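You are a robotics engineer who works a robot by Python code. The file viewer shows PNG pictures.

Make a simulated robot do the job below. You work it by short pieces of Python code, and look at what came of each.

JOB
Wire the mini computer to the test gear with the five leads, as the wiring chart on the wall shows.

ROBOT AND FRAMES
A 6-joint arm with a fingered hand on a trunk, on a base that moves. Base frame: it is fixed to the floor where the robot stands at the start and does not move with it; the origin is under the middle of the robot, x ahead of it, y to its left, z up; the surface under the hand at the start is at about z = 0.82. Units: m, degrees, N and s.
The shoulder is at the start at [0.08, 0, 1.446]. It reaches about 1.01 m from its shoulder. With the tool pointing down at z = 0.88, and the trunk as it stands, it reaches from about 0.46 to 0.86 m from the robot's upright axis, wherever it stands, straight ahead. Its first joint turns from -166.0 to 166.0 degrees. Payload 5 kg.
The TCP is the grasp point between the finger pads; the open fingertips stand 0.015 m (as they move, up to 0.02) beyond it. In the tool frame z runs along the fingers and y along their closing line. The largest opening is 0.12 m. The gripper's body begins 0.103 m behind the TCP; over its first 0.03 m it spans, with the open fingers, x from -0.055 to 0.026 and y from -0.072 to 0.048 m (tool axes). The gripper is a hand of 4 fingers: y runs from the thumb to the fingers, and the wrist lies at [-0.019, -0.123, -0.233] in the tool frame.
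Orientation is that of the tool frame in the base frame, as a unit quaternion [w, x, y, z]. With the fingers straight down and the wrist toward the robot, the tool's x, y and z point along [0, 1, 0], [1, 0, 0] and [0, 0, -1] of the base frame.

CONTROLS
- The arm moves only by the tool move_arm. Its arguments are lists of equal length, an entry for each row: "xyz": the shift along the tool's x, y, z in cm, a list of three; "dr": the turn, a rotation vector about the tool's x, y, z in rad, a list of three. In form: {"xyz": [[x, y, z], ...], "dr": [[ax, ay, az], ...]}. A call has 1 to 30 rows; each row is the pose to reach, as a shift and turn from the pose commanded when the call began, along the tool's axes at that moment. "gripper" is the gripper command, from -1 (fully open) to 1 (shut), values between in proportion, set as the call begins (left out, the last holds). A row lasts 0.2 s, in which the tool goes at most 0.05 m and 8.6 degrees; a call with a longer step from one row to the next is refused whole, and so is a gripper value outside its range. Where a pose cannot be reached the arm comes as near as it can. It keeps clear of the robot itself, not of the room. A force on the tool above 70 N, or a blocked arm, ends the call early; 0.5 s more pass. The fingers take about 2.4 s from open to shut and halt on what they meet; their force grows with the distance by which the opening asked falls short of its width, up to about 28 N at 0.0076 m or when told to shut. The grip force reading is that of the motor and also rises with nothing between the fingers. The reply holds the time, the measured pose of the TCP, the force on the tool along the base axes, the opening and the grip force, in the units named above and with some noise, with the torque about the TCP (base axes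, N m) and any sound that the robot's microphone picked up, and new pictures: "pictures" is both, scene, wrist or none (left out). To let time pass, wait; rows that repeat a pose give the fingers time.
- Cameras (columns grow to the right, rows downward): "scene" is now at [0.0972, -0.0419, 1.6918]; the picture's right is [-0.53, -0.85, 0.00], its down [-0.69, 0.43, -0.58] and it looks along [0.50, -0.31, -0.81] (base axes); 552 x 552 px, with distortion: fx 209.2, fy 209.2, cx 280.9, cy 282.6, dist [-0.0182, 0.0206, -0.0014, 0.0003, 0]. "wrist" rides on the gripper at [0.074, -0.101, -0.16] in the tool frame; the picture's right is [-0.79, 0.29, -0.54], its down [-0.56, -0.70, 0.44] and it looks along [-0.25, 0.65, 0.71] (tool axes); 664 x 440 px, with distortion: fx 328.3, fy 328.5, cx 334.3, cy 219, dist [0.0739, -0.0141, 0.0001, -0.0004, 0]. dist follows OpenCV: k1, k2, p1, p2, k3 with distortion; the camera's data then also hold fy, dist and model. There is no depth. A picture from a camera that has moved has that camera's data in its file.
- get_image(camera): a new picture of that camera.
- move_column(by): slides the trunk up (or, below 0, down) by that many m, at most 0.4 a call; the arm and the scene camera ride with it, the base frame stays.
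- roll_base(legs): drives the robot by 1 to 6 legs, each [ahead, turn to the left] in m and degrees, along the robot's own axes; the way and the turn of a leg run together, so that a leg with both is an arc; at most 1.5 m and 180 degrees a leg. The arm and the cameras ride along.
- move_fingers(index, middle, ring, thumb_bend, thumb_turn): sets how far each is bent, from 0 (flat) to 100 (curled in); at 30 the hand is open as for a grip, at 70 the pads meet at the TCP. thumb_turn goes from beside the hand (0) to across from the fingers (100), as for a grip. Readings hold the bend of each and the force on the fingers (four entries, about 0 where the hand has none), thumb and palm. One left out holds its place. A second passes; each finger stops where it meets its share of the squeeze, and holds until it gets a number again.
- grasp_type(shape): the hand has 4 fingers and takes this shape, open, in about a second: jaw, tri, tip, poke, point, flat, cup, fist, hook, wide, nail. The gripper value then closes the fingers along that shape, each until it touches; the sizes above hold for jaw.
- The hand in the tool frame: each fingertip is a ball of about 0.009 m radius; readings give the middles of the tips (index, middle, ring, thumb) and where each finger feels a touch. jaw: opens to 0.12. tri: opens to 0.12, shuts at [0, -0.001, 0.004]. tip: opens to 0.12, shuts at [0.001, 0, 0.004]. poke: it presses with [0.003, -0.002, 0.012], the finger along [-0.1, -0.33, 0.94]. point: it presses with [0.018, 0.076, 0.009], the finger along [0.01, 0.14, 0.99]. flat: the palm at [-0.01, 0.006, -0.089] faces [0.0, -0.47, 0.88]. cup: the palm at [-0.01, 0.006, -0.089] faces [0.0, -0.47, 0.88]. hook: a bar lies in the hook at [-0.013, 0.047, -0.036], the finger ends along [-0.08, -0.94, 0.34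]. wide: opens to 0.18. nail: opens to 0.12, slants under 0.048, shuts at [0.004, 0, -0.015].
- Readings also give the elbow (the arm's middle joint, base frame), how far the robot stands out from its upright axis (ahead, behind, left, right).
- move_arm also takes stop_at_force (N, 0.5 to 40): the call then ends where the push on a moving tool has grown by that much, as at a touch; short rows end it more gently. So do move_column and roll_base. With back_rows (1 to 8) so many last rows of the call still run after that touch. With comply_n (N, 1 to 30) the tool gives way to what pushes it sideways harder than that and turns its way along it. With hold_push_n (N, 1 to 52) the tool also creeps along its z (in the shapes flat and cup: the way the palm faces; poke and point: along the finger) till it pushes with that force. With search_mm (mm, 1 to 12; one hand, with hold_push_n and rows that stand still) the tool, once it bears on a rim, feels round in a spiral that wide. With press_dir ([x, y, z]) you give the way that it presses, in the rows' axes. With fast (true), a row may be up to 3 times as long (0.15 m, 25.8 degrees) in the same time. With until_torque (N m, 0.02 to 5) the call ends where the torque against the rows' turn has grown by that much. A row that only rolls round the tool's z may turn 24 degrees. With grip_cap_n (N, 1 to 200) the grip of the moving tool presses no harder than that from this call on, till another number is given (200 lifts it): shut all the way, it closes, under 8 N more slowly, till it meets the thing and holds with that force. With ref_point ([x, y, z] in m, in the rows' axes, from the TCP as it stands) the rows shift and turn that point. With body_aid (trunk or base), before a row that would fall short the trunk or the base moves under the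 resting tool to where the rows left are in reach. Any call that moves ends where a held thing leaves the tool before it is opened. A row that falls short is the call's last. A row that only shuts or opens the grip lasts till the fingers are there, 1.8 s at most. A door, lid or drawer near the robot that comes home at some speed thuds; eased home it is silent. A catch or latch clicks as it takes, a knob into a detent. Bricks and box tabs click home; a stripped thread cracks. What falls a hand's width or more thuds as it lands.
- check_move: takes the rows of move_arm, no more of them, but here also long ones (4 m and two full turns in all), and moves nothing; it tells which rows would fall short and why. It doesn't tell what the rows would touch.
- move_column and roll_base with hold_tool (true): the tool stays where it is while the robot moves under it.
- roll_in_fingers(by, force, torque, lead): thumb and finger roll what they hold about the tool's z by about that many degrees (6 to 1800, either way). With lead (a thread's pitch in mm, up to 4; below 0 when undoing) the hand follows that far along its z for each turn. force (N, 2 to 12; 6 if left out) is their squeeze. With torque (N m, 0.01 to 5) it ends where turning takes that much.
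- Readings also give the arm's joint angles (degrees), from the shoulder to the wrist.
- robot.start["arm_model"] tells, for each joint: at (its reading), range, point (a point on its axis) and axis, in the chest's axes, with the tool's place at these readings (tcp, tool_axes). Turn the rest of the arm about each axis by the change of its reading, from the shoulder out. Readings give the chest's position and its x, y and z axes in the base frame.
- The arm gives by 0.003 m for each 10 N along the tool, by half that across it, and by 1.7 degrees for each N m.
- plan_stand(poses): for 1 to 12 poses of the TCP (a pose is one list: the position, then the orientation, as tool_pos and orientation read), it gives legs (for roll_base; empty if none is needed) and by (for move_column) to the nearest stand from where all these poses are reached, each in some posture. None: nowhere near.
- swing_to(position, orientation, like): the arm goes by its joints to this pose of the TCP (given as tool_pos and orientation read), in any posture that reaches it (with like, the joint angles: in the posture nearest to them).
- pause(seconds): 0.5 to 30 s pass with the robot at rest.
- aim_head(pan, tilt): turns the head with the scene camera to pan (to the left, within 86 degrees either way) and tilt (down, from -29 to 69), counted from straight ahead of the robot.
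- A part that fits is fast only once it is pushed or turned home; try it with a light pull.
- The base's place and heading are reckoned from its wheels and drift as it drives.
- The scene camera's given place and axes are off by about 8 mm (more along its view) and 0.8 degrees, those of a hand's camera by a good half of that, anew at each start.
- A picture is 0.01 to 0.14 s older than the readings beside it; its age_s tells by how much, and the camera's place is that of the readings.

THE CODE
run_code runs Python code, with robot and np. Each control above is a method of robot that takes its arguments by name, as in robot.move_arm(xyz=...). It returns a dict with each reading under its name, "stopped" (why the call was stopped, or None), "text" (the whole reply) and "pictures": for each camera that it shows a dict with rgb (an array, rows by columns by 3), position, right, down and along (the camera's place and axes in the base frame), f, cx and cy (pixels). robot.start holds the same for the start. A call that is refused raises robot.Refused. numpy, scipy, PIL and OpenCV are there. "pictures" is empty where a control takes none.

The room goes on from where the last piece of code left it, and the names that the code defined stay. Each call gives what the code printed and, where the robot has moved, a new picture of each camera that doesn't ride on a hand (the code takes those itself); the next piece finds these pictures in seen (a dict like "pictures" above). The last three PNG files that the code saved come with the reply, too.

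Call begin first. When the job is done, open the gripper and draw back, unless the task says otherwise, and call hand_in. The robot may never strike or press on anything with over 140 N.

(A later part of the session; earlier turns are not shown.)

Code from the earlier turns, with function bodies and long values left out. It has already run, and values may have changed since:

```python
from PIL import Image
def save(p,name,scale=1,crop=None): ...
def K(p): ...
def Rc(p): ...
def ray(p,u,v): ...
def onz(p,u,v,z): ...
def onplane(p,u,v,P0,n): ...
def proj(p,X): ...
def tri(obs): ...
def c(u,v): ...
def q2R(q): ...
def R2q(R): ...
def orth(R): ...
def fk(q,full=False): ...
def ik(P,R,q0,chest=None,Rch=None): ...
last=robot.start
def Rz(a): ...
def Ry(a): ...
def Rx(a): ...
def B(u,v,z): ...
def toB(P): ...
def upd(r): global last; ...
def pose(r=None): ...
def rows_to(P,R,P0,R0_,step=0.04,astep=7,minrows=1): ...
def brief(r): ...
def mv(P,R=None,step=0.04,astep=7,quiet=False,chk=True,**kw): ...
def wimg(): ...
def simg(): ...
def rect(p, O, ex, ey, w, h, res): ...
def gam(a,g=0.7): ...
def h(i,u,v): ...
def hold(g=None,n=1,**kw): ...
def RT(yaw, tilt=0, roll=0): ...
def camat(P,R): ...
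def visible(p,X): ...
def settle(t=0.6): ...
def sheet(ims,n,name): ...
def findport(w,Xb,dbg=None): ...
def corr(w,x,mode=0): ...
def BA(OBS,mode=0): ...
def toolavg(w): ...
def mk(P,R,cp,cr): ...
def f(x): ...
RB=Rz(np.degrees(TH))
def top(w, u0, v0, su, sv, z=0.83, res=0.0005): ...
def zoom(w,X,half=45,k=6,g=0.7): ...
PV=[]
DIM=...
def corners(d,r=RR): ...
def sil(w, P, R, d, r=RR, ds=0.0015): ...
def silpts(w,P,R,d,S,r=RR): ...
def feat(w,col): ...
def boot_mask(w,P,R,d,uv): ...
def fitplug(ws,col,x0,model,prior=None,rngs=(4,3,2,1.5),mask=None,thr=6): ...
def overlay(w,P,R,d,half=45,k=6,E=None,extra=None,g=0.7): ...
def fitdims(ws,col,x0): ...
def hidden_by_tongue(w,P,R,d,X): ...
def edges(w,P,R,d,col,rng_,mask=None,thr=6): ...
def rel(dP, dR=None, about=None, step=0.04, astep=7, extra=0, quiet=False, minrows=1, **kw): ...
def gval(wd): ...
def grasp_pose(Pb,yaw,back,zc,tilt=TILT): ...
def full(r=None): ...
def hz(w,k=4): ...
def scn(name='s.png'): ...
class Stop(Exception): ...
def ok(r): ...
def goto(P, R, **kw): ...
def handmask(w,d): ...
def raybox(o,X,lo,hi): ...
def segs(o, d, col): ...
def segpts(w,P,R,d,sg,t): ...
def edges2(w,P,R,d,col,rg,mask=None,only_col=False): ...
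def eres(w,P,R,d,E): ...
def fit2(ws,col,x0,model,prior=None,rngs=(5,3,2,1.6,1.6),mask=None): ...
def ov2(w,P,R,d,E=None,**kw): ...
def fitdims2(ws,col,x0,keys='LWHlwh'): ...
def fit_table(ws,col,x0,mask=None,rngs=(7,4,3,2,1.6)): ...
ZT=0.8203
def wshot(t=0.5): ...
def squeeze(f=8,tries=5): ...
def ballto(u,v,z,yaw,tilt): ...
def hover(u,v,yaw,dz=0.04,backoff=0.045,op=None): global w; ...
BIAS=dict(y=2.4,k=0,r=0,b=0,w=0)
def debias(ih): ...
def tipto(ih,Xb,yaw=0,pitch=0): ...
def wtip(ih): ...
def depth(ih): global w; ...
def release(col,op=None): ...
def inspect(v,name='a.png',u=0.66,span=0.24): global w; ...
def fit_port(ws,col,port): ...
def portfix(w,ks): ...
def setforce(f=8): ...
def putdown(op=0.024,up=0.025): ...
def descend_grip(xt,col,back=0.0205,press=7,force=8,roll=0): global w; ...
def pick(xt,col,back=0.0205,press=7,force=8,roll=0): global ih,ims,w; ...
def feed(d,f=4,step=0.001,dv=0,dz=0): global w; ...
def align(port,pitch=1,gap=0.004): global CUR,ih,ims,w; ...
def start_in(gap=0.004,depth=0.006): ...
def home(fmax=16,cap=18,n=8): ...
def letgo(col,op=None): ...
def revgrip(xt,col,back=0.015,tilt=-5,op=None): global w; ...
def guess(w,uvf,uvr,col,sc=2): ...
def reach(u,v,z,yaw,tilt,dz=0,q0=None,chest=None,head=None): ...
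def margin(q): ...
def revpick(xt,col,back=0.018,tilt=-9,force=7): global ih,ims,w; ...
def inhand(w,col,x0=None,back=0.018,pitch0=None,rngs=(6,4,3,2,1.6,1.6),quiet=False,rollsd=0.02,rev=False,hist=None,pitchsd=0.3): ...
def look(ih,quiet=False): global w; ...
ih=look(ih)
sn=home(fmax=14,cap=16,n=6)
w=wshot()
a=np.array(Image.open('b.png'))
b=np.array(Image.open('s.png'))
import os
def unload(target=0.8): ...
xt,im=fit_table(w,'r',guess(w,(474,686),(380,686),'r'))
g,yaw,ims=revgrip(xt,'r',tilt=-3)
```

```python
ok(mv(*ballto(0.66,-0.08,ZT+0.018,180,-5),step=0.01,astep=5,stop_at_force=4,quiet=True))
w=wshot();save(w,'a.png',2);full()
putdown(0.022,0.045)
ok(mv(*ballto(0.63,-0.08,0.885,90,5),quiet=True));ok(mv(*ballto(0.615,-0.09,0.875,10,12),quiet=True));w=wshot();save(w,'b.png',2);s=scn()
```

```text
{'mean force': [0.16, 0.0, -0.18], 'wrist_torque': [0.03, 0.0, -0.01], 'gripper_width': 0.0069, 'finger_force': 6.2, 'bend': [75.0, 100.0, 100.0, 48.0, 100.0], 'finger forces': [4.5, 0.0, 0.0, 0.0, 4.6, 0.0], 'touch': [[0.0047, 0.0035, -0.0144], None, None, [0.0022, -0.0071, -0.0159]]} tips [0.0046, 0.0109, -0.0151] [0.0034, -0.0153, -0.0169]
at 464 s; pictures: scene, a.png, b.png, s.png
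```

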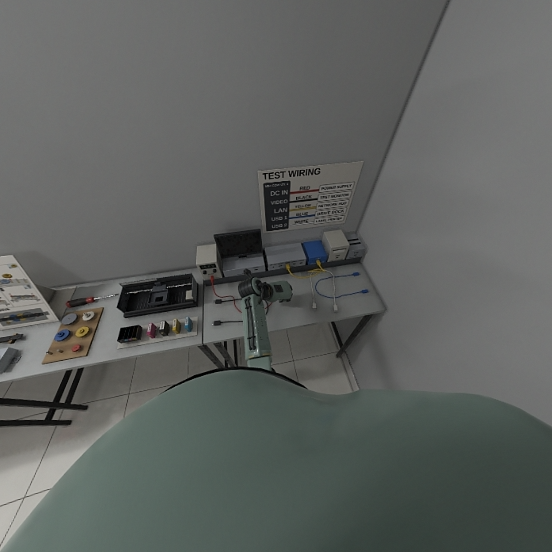

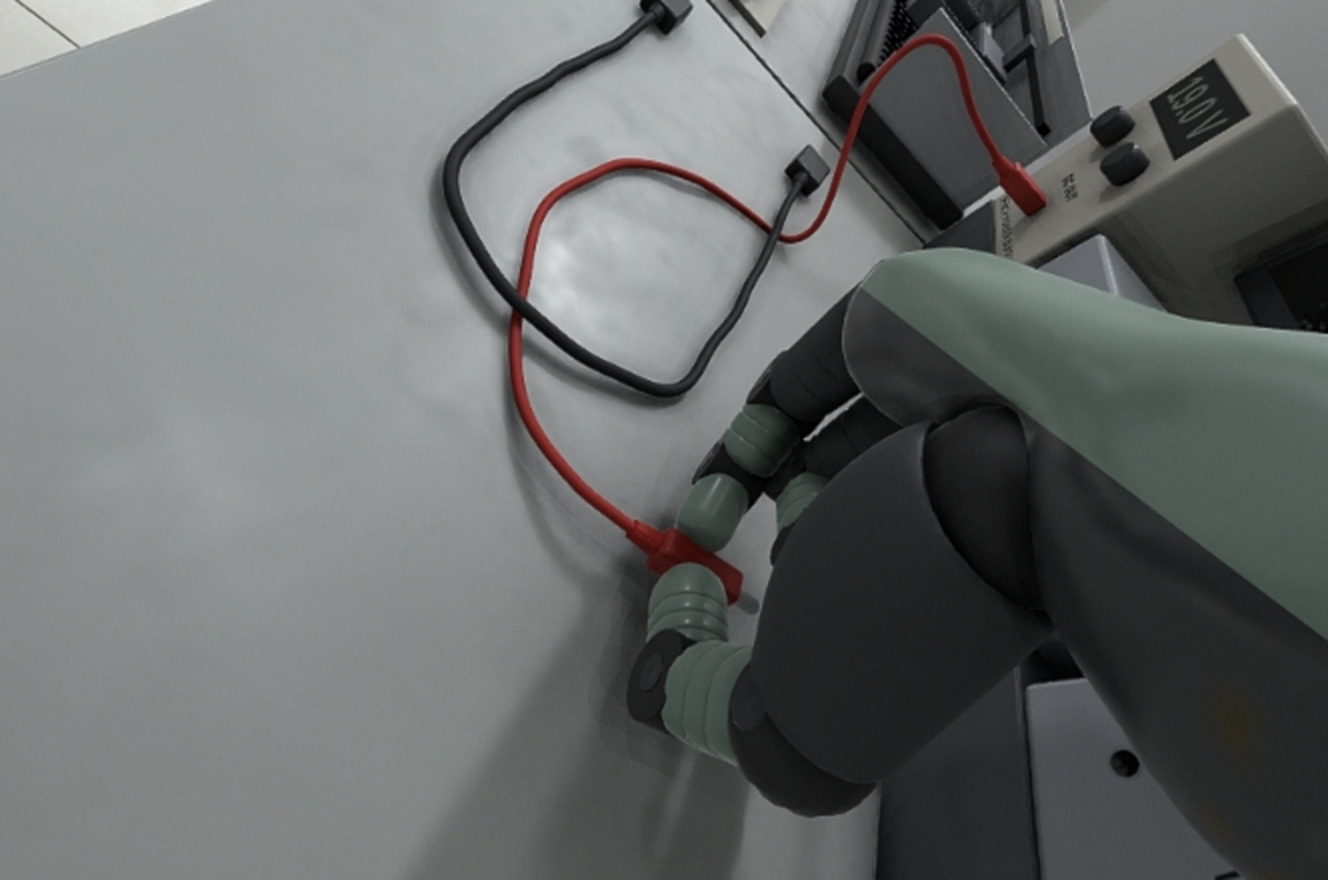

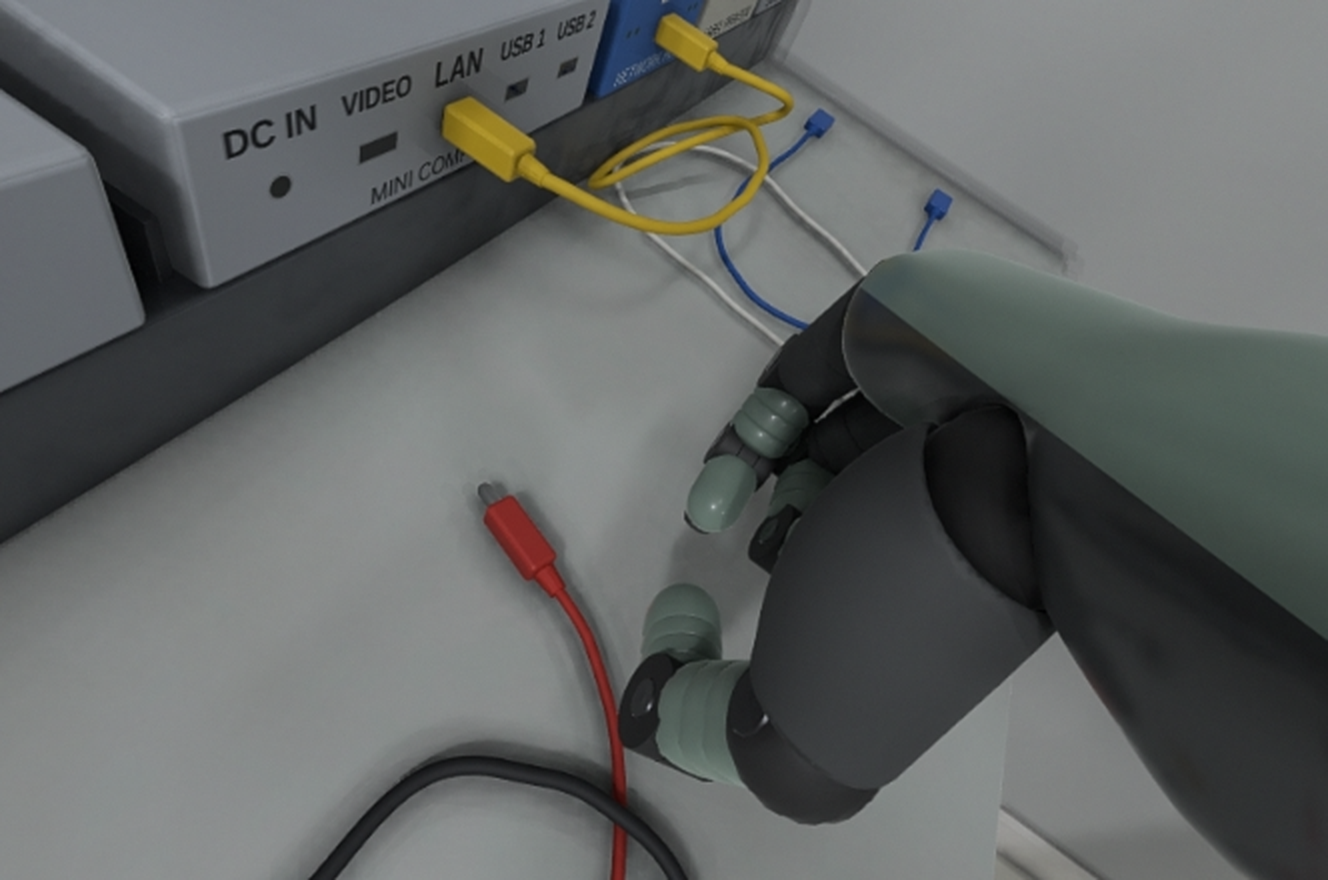

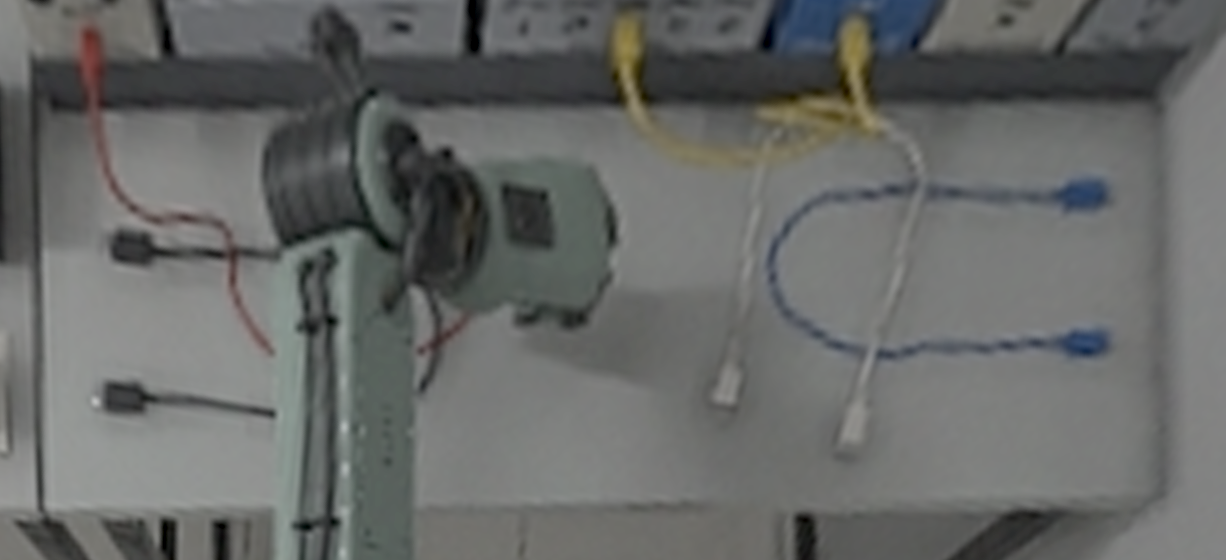

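```python
print(portfix(w,['dcin','vid','usb1','usb2']))
xt,im=fit_table(w,'r',guess(w,(498,506),(541,571),'r'))
hover(xt[0],xt[1],xt[2],op=0.022)
xt,im=fit_table(w,'r',xt,mask=handmask(w,None))
pick(xt,'r',back=0.0215,press=5);ims=[im]+ims
ok(rel(B(0,0,0.03),step=0.01,quiet=True))
ok(mv(*tipto(ih,[0.70,-0.094,0.895],0),step=0.015,astep=5,quiet=True));ih=look(ih);ims.append(ih['im']);print(portfix(w,['dcin','vid']))
sheet(ims,2,'a.png');save(w,'b.png',2)
```

```text
{'dcin': array([1.8, 1.2]), 'vid': array([1.9, 1.3]), 'usb1': array([2.8, 1.4]), 'usb2': array([3. , 1.5])}
table fit r [ 0.6772 -0.0899] -19.6 pitch 0.1 (105, 0.47)
table fit r [ 0.6777 -0.09  ] -19.8 pitch -0.3 (90, 0.52)
{'mean force': [-0.44, 0.23, 6.24], 'wrist_torque': [0.07, -0.06, 0.02], 'gripper_width': 0.0233, 'finger_force': 0.1, 'bend': [72.0, 93.0, 95.0, 48.0, 100.0], 'finger forces': [0.1, 0.0, 0.1, 0.0, 6.3, 0.0], 'touch': [None, None, None, [-0.0014, -0.0126, -0.007]]} tips [0.0044, 0.0206, -0.0147] [0.0037, -0.0212, -0.017]
ball at [ 0.6576 -0.082   0.8294]
{'mean force': [0.31, 0.47, 4.74], 'wrist_torque': [0.0, 0.0, -0.04], 'gripper_width': 0.0077, 'finger_force': 7.8, 'bend': [75.0, 100.0, 100.0, 48.0, 100.0], 'finger forces': [8.2, 0.0, 0.0, 0.1, 8.5, 0.0], 'touch': [[0.0032, 0.007, -0.0121], None, None, [0.0012, -0.0069, -0.0139]]} tips [0.0047, 0.0114, -0.015] [0.0032, -0.0149, -0.0183]
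ball at [ 0.658  -0.0819  0.8282]
in hand [  3.7  -1.5 -11.3] ypr [ -2.  -18.2  -0.2] e 3.2 sc -0.02 sd [1.2 1.8 1.1] (67, 0.61) | world mid [ 0.6595 -0.0808  0.8243] tip [ 0.6891 -0.0927  0.821 ] ypr [-21.9  -5.9  -0.3]
   on bench: debiased tip z 0.8222 should be 0.8257
cap 18.2 force 8.5
in hand [  3.8  -1.8 -10.5] ypr [  2.  -13.8  -0.1] e 3.7 sc -0.017 sd [1.4 2.2 1.1] (65, 0.64) | world mid [ 0.6595 -0.0803  0.8348] tip [ 0.69   -0.0901  0.8339] ypr [-17.8  -1.6   0. ]
{'mean force': [0.23, -0.21, -0.33], 'wrist_torque': [-0.03, -0.02, -0.01], 'gripper_width': 0.005, 'finger_force': 8.3, 'bend': [75.0, 100.0, 100.0, 48.0, 100.0], 'finger forces': [7.1, 0.0, 0.1, 0.1, 7.0, 0.1], 'touch': [[0.0046, 0.0037, -0.0141], None, None, [0.0037, -0.006, -0.016]]} tips [0.0053, 0.0108, -0.0147] [0.0034, -0.0152, -0.0162]
in hand [  3.8  -1.9 -10.7] ypr [  1.  -15.2   0.5] e 3.9 sc -0.008 sd [1.2 1.8 1.2] (55, 0.48) | world mid [ 0.6645 -0.0934  0.8951] tip [ 0.6965 -0.0948  0.8932] ypr [-2.5 -3.5  0.3]
{'dcin': array([1.1, 1.3]), 'vid': array([1.6, 1.5])}
at 481 s; pictures: scene, a.png, b.png
```

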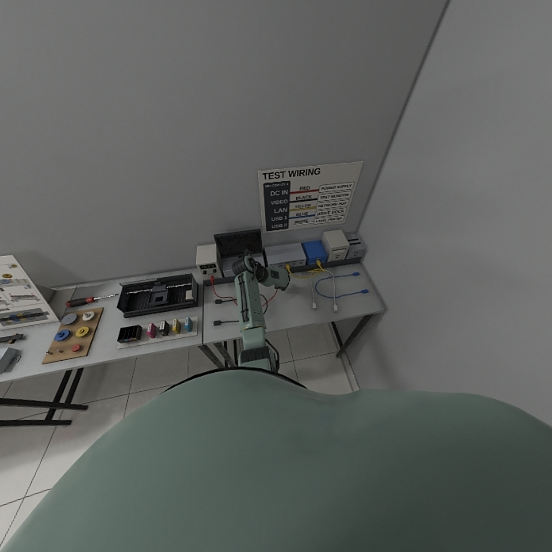

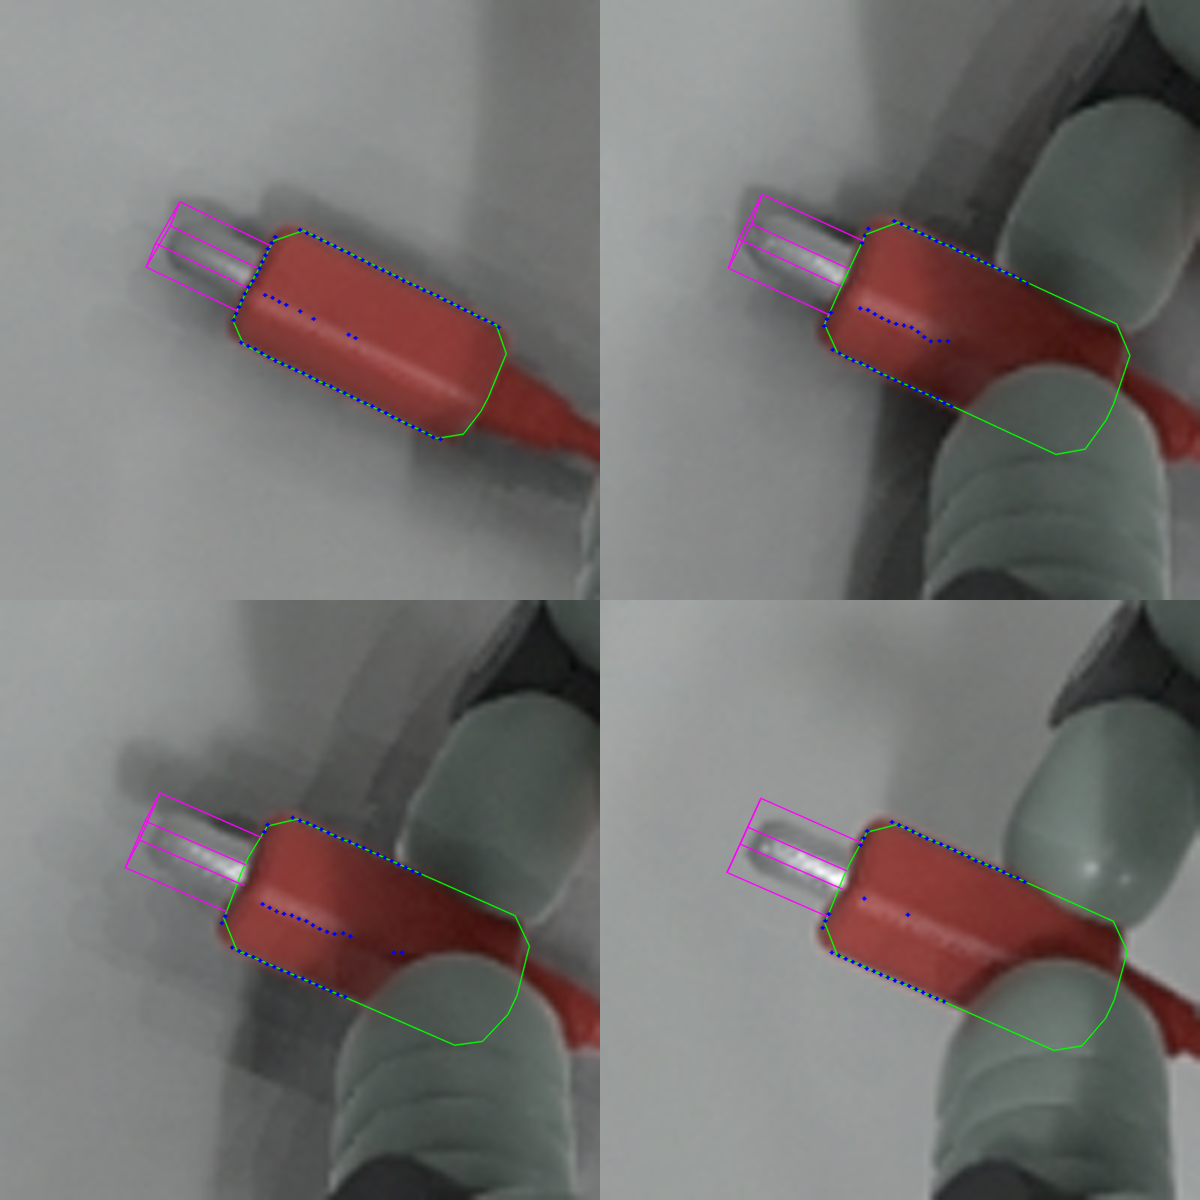

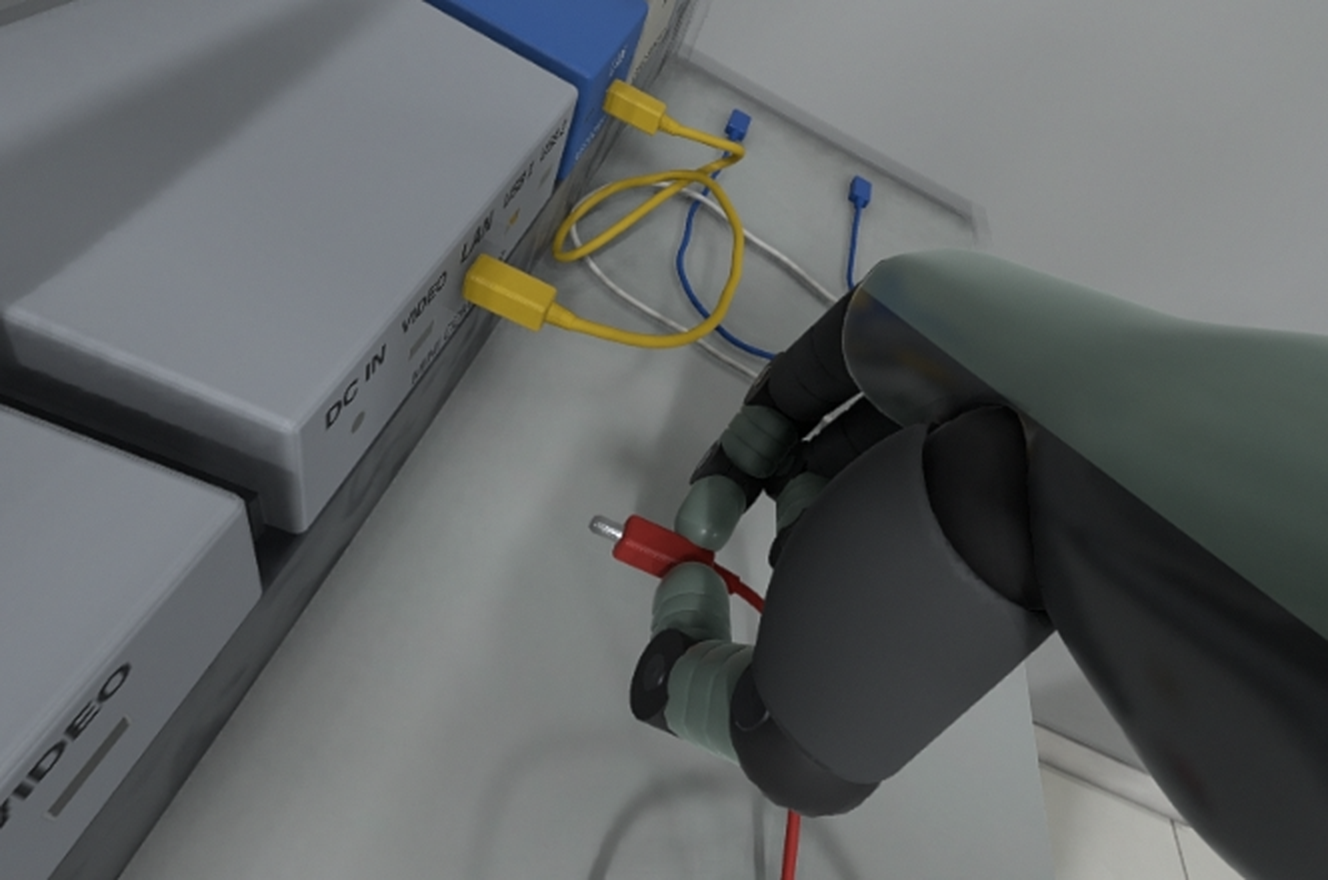

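```python
BIAS['r']=3.2
align('dcin',pitch=0.5)
okin=start_in(0.004,0.005);print(okin)
if okin: print('snap',home(fmax=14,cap=16,n=6))
sheet(ims,2,'a.png')
```

```text
final q [ 21.  35.   0.  58. -38. -83.  99.] 0.0 final cam [0.7833 0.007  1.0552]
in hand [  4.   -1.9 -10.8] ypr [  2.9 -12.7  -0.1] e 3.9 sc -0.003 sd [1.4 2.2 1.1] (69, 0.88) | world mid [ 0.7162 -0.0926  0.8936] tip [ 0.7482 -0.0924  0.8938] ypr [ 0.4  0.2 -0.5]
tip err [-4.7 -0.8  0.1]
tip err [-4.1 -0.4 -0.5]
feed 4.0 F [ 0.1  0.1 -0.4] T [ 0.01 -0.03  0.01] ff [7.9, 0.0, 0.0, 0.1, 8.0, 0.0] tip [-1.1  0.6 -0.9] []
feed 2.5 F [-0.4  0.3  0.1] T [ 0.   -0.01  0.01] ff [7.5, 0.0, 0.0, 0.0, 7.6, 0.0] tip [ 2.  -0.5 -1.1] []
feed 2.5 F [-2.  -0.1 -0.1] T [ 0.02 -0.01  0.03] ff [7.6, 0.0, 0.0, 0.1, 7.8, 0.0] tip [4.  0.7 0.8] []
True
feed 2.0 F [-4.6 -1.2  0.2] T [ 0.01 -0.04 -0.01] ff [13.3, 0.0, 0.0, 0.0, 12.4, 0.1] tip [4.8 0.7 0.7] []
feed 2.0 F [-6.2 -1.3 -0.3] T [ 0.02 -0.06 -0.02] ff [13.6, 0.0, 0.0, 0.0, 12.6, 0.0] tip [ 6.  -0.4  1. ] []
feed 2.0 F [-9.7 -0.3  0.7] T [ 0.02 -0.13  0.03] ff [13.5, 0.0, 0.1, 0.0, 13.4, 0.1] tip [ 7.5 -1.1  1.2] []
feed 2.0 F [-10.6  -0.7   0.5] T [-0.02 -0.15  0.01] ff [13.3, 0.0, 0.0, 0.1, 13.6, 0.0] tip [8.2 0.  0.6] []
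feed 2.0 F [-9.3  0.5  0.3] T [-0.   -0.13  0.02] ff [14.0, 0.0, 0.1, 0.0, 14.2, 0.0] tip [11.4  1.1  0.5] []
feed 2.0 F [-9.2  0.4  0.9] T [-0.   -0.15  0.01] ff [14.1, 0.0, 0.0, 0.0, 14.3, 0.0] tip [13.1  0.9 -0.2] ['heard: snap']
feed 1.5 F [-11.2   0.1   0.5] T [ 0.02 -0.18  0.03] ff [14.0, 0.0, 0.1, 0.1, 14.2, 0.0] tip [13.7 -0.  -0.3] []
snap True
at 501 s; pictures: scene, a.png
```

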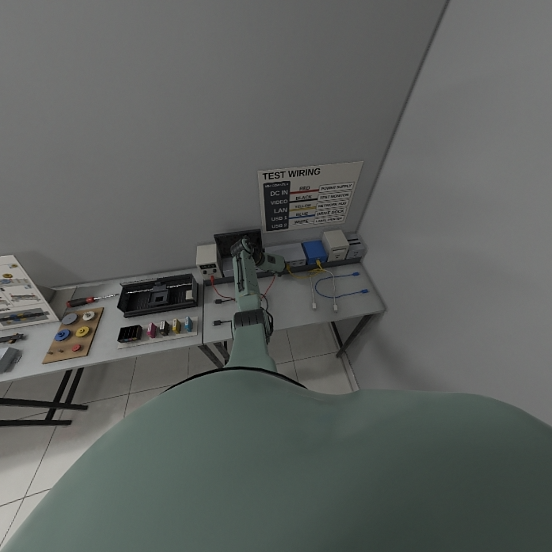

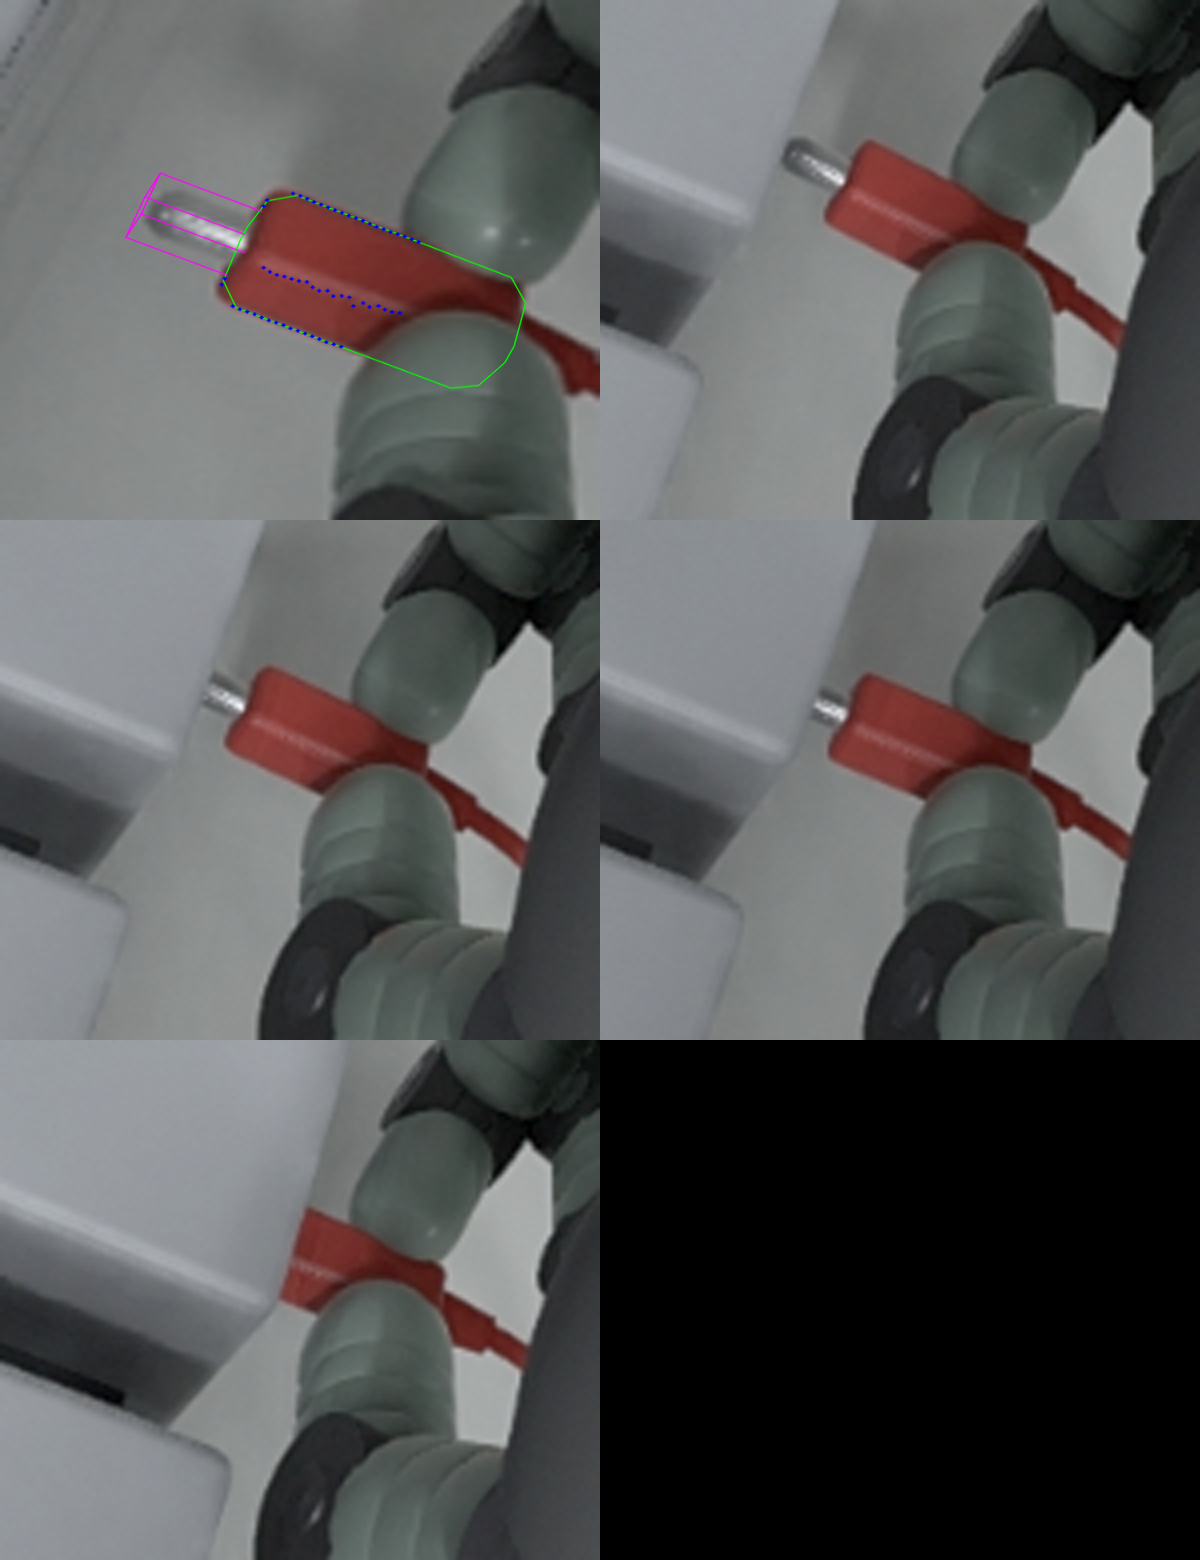

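```python
unload();letgo('r',0.022)
inspect(-0.11,'a.png');print(portfix(w,['vid','usb1','usb2']));im=fit_port([w],'r','dcin')
ok(mv(*ballto(0.60,0.05,0.94,60,15),quiet=True));ok(mv(*ballto(0.60,0.14,0.885,80,12),quiet=True));w=wshot();save(w,'b.png',2);s=scn()
```

```text
feed -4.0 F [-3.8 -0.1  0.4] T [-0.04 -0.06  0.02] ff [14.2, 0.1, 0.0, 0.0, 14.1, 0.0] tip [13.5 -0.3 -0.6] []
feed -1.8 F [-0.9  0.2  0.1] T [ 0.01 -0.05 -0.01] ff [7.2, 0.0, 0.0, 0.0, 7.4, 0.0] tip [12.8 -0.3  0.1] []
feed -0.8 F [ 1.5 -0.9  0.2] T [0.   0.04 0.04] ff [7.5, 0.0, 0.0, 0.0, 7.4, 0.0] tip [12.2 -0.6 -0.5] []
{'mean force': [0.34, -0.26, 0.27], 'wrist_torque': [-0.02, 0.0, -0.04], 'gripper_width': 0.0232, 'finger_force': 0.0, 'bend': [72.0, 93.0, 95.0, 48.0, 100.0], 'finger forces': [0.0, 0.0, 0.0, 0.0, 0.0, 0.0]} tips [0.0031, 0.0209, -0.0153] [0.0035, -0.0214, -0.0163]
{'vid': array([-0.2,  2.4]), 'usb1': array([0.5, 2.4]), 'usb2': array([0.8, 2.4])}
dcin gap mm -0.5 [-0.6  1.3] [-0.7 -0.5  3.9] (80, 0.76)
at 514 s; pictures: scene, a.png, b.png, s.png
```

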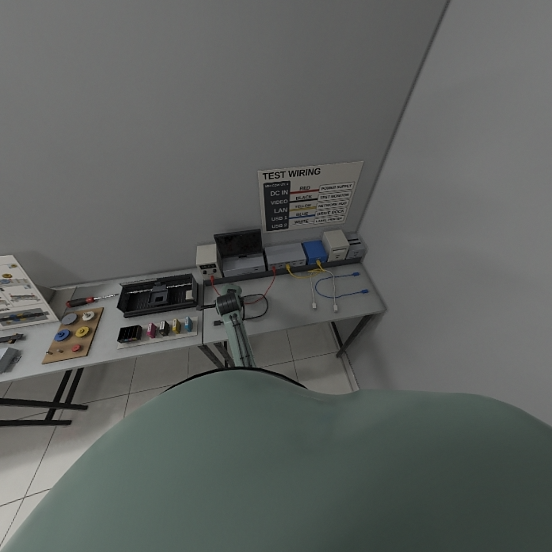

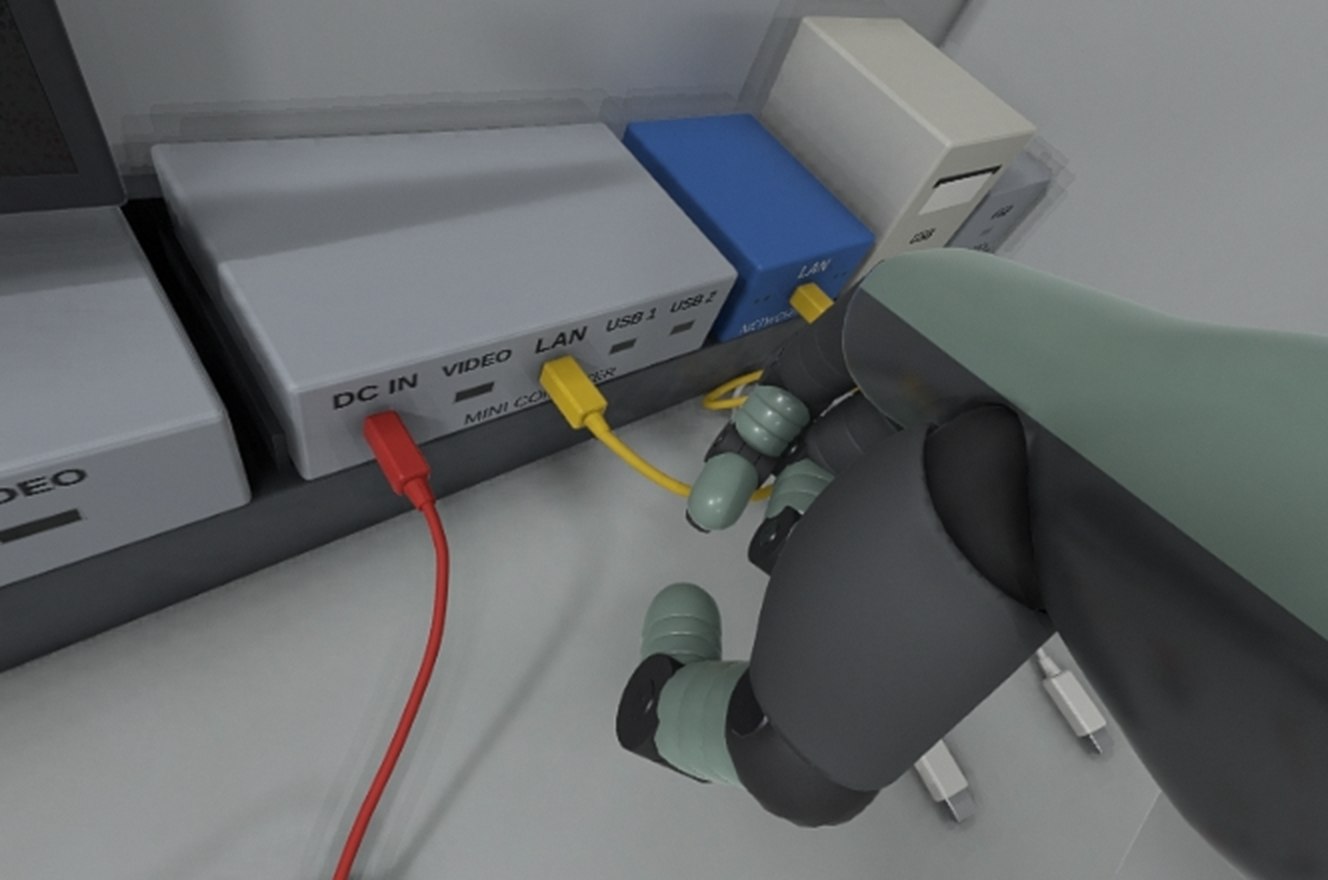

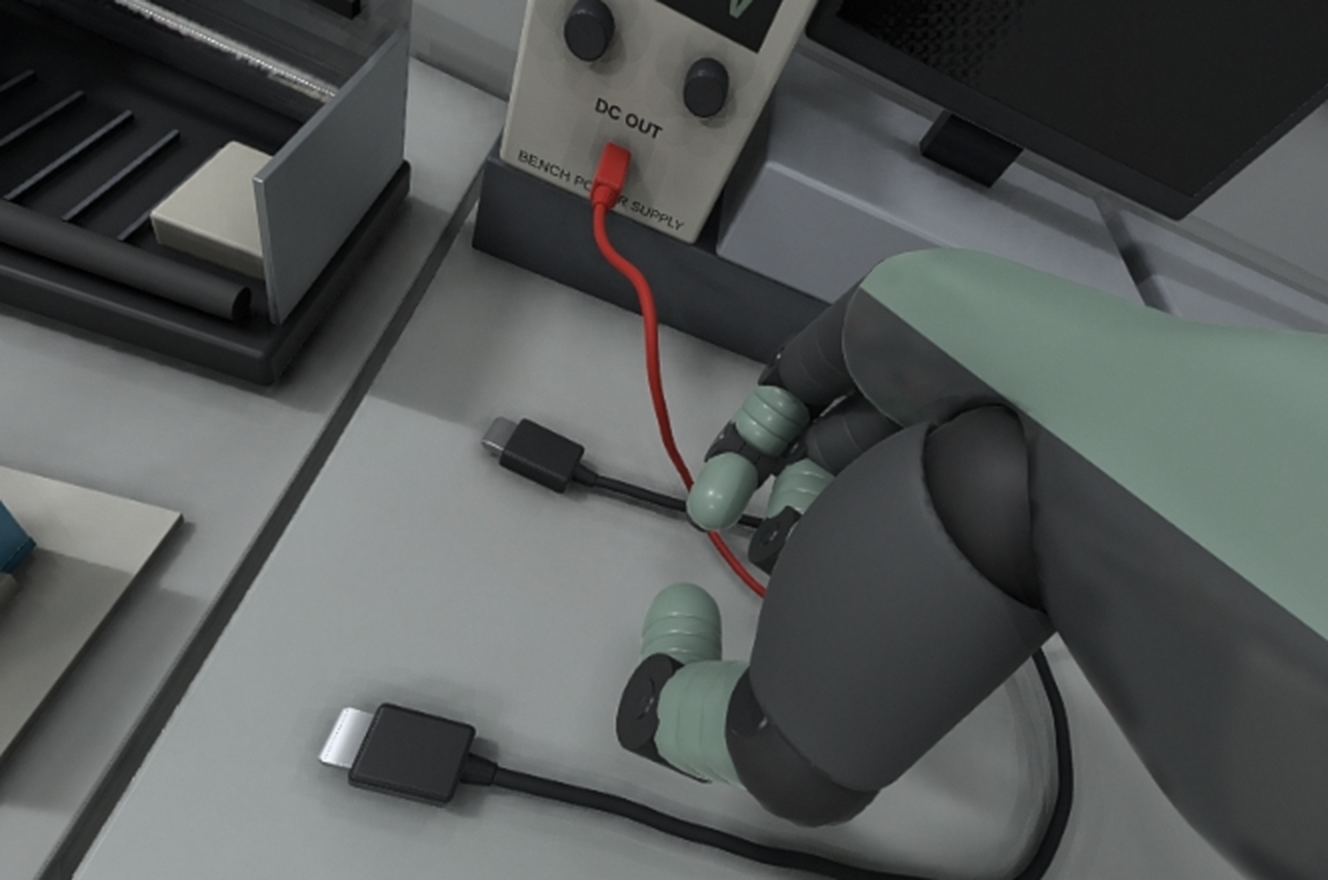

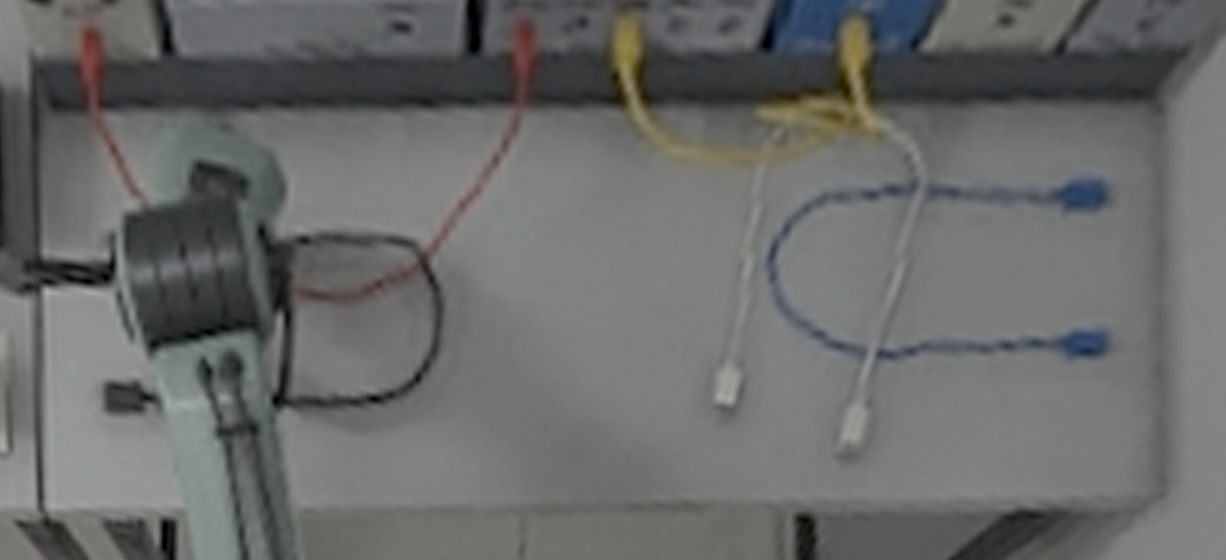

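```python
xk1,im1=fit_table(w,'k',guess(w,(512,437),(573,466),'k'));xk2,im2=fit_table(w,'k',guess(w,(366,743),(462,762),'k'))
wk=w
ok(mv(*ballto(0.60,0.17,0.89,20,15),quiet=True));w=wshot();save(w,'b.png',2)
x,dd,ims=fitdims2([wk,w],'k',[xk1[0],xk1[1],0.8256,xk1[2]])
x2,dd2,ims2=fitdims2([PV[2],wk],'k',[xk2[0],xk2[1],0.8256,xk2[2]])
sheet(ims+ims2,2,'a.png')
def skel(w,col,thr=25):
    F=feat(w,col);m=F>thr;return m
def trace3d(w1,w2,col,box,thr=25):
    F1,F2=feat(w1,col),feat(w2,col)
    g=np.stack(np.meshgrid(*[np.arange(a,b,0.002) for a,b in box],indexing='ij'),-1).reshape(-1,3);X=g@RB.T
    sc=np.ones(len(g),bool)
    for w_,F in ((w1,F1),(w2,F2)):
        uv=proj(w_,X).round().astype(int);ins=(uv[:,0]>=0)&(uv[:,0]<664)&(uv[:,1]>=0)&(uv[:,1]<440)
        sc&=ins;sc[ins]&=F[uv[ins,1],uv[ins,0]]>thr
    return g[sc]
G=trace3d(wk,w,'r',[(0.62,0.74),(0.10,0.23),(0.82,0.91)])
for u in np.arange(0.63,0.74,0.01):
    k=np.abs(G[:,0]-u)<0.003
    if k.any(): print(round(u,2),G[k].mean(0)[1:],G[k].std(0)[1:])
```

```text
table fit k [0.6611 0.203 ] 80.8 pitch -0.4 (125, 0.6)
table fit k [0.5493 0.2114] 87.9 pitch 0.1 (178, 0.85)
k [0.661  0.203  0.8257 1.4168] {'L': np.float64(27.57), 'W': np.float64(19.58), 'H': np.float64(10.59), 'l': np.float64(9.0), 'w': np.float64(14.66), 'h': np.float64(3.85)} [0.11 0.17 0.31 1.5  0.68 0.94] (252, 0.53)
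k [0.5496 0.2112 0.8263 1.5245] {'L': np.float64(27.49), 'W': np.float64(19.36), 'H': np.float64(11.97), 'l': np.float64(9.68), 'w': np.float64(12.85), 'h': np.float64(4.96)} [0.13 0.17 0.84 0.27 0.29 1.41] (374, 1.66)
0.63 [0.1267 0.8586] [0.0208 0.0218]
0.64 [0.1219 0.8441] [0.0218 0.0251]
0.65 [0.147  0.8682] [0.0213 0.0295]
0.66 [0.1434 0.8564] [0.0149 0.0255]
0.67 [0.1763 0.9072] [0.0025 0.0025]
0.68 [0.1806 0.9039] [0.0058 0.0047]
0.69 [0.1835 0.8983] [0.0094 0.0073]
0.7 [0.1839 0.8908] [0.0112 0.0098]
0.71 [0.1836 0.8838] [0.013  0.0128]
0.72 [0.1844 0.8792] [0.0146 0.0166]
0.73 [0.1861 0.8778] [0.0158 0.0214]
at 517 s; pictures: scene, b.png, a.png
```

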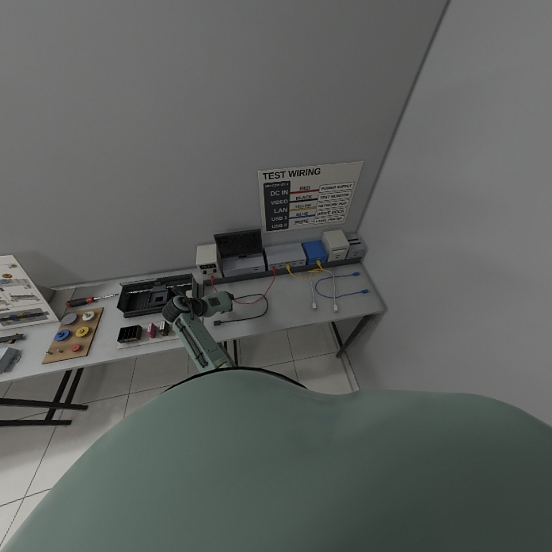

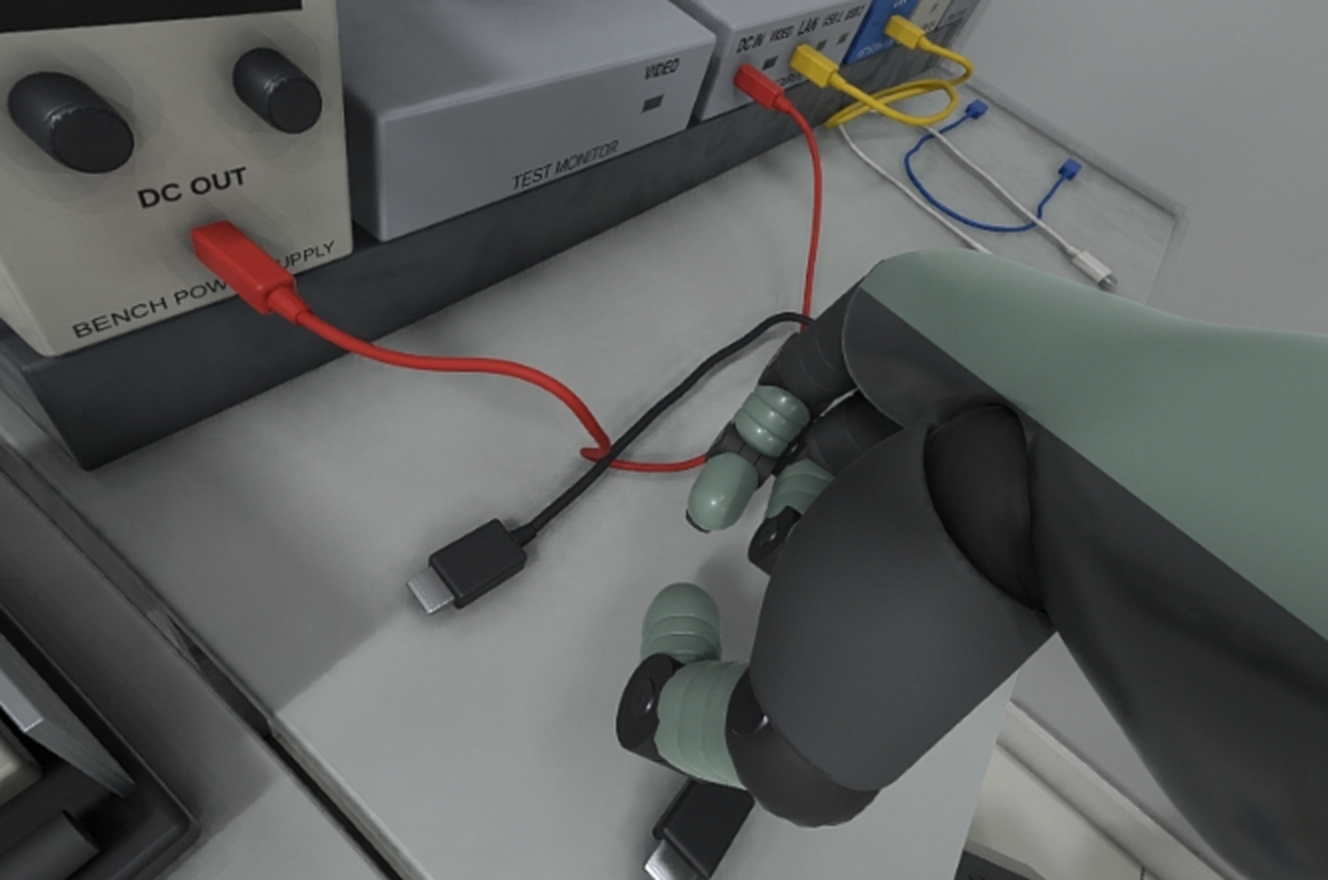

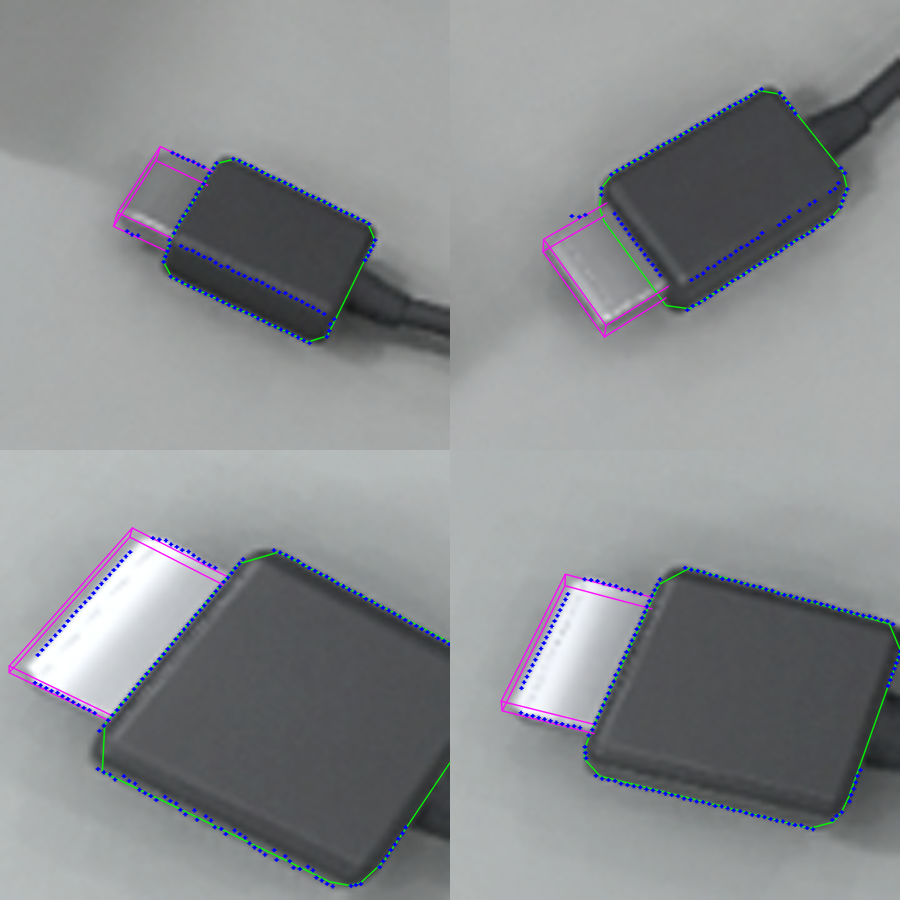

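```python
DIM['k'].update(L=.0275,W=.0195,H=.0106,l=.0093,w=.0135,h=.0044)
ok(mv(*ballto(0.60,0.19,0.885,5,30),quiet=True))
r=upd(robot.grasp_type(shape='poke'));print(r['fingertips'])
def pokepose(u,v,z,yaw,tilt):
    R=RT(yaw,tilt);return B(u,v,z)-R@np.array(last['fingertips'][0]),R
w=wshot()
ok(goto(*pokepose(0.657,0.191,0.850,5,30),step=0.01,stop_at_force=3))
r=rel([0,0,-0.016],step=0.001,stop_at_force=2);w=wshot();full();save(w,'a.png',2)
```

```text
[[0.0029, 0.0047, 0.005], [-0.0121, -0.0046, -0.0495], [-0.0335, -0.0078, -0.0582], [0.0139, 0.0, -0.0449]]
t 522.6 B [0.6531 0.1916 0.8488] F [ 0.1 -0.4 -0.8] w 0.0 ff 0.0 q [-10.6, 19.5, 0.0, 71.9, -45.7, -86.3, 128.1] 
   >> joints allow a turn about the tool's z of: [60.0, -90.0]
t 525.0 B [0.6513 0.1924 0.8433] F [ 0.8 -0.2  1. ] w 0.0 ff 0.0 q [-10.6, 19.6, 0.0, 70.7, -45.8, -85.5, 128.9] STOP:stopped in row 10: the force on the tool changed by as much as was asked; the commanded pose now lies on the row's line, as far along as the tool got
   >> touch: [[-0.0034, 0.0034, 0.0122], -, -, -]
   >> joints allow a turn about the tool's z of: [60.0, -90.0]
   >> stopped in row 10: the force on the tool changed by as much as was asked; the commanded pose now lies on the row's line, as far along as the tool got
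{'mean force': [0.17, -0.21, 0.67], 'wrist_torque': [-0.01, -0.04, -0.03], 'gripper_width': 0.0, 'finger_force': 0.1, 'bend': [71.0, 93.0, 95.0, 100.0, 100.0], 'finger forces': [0.8, 0.0, 0.1, 0.1, 0.0, 0.0], 'touch': [[-0.0024, 0.0023, 0.0126], None, None, None]} tips [0.004, 0.0012, 0.0035] [0.0077, -0.004, -0.0489]
at 526 s; pictures: scene, a.png
```

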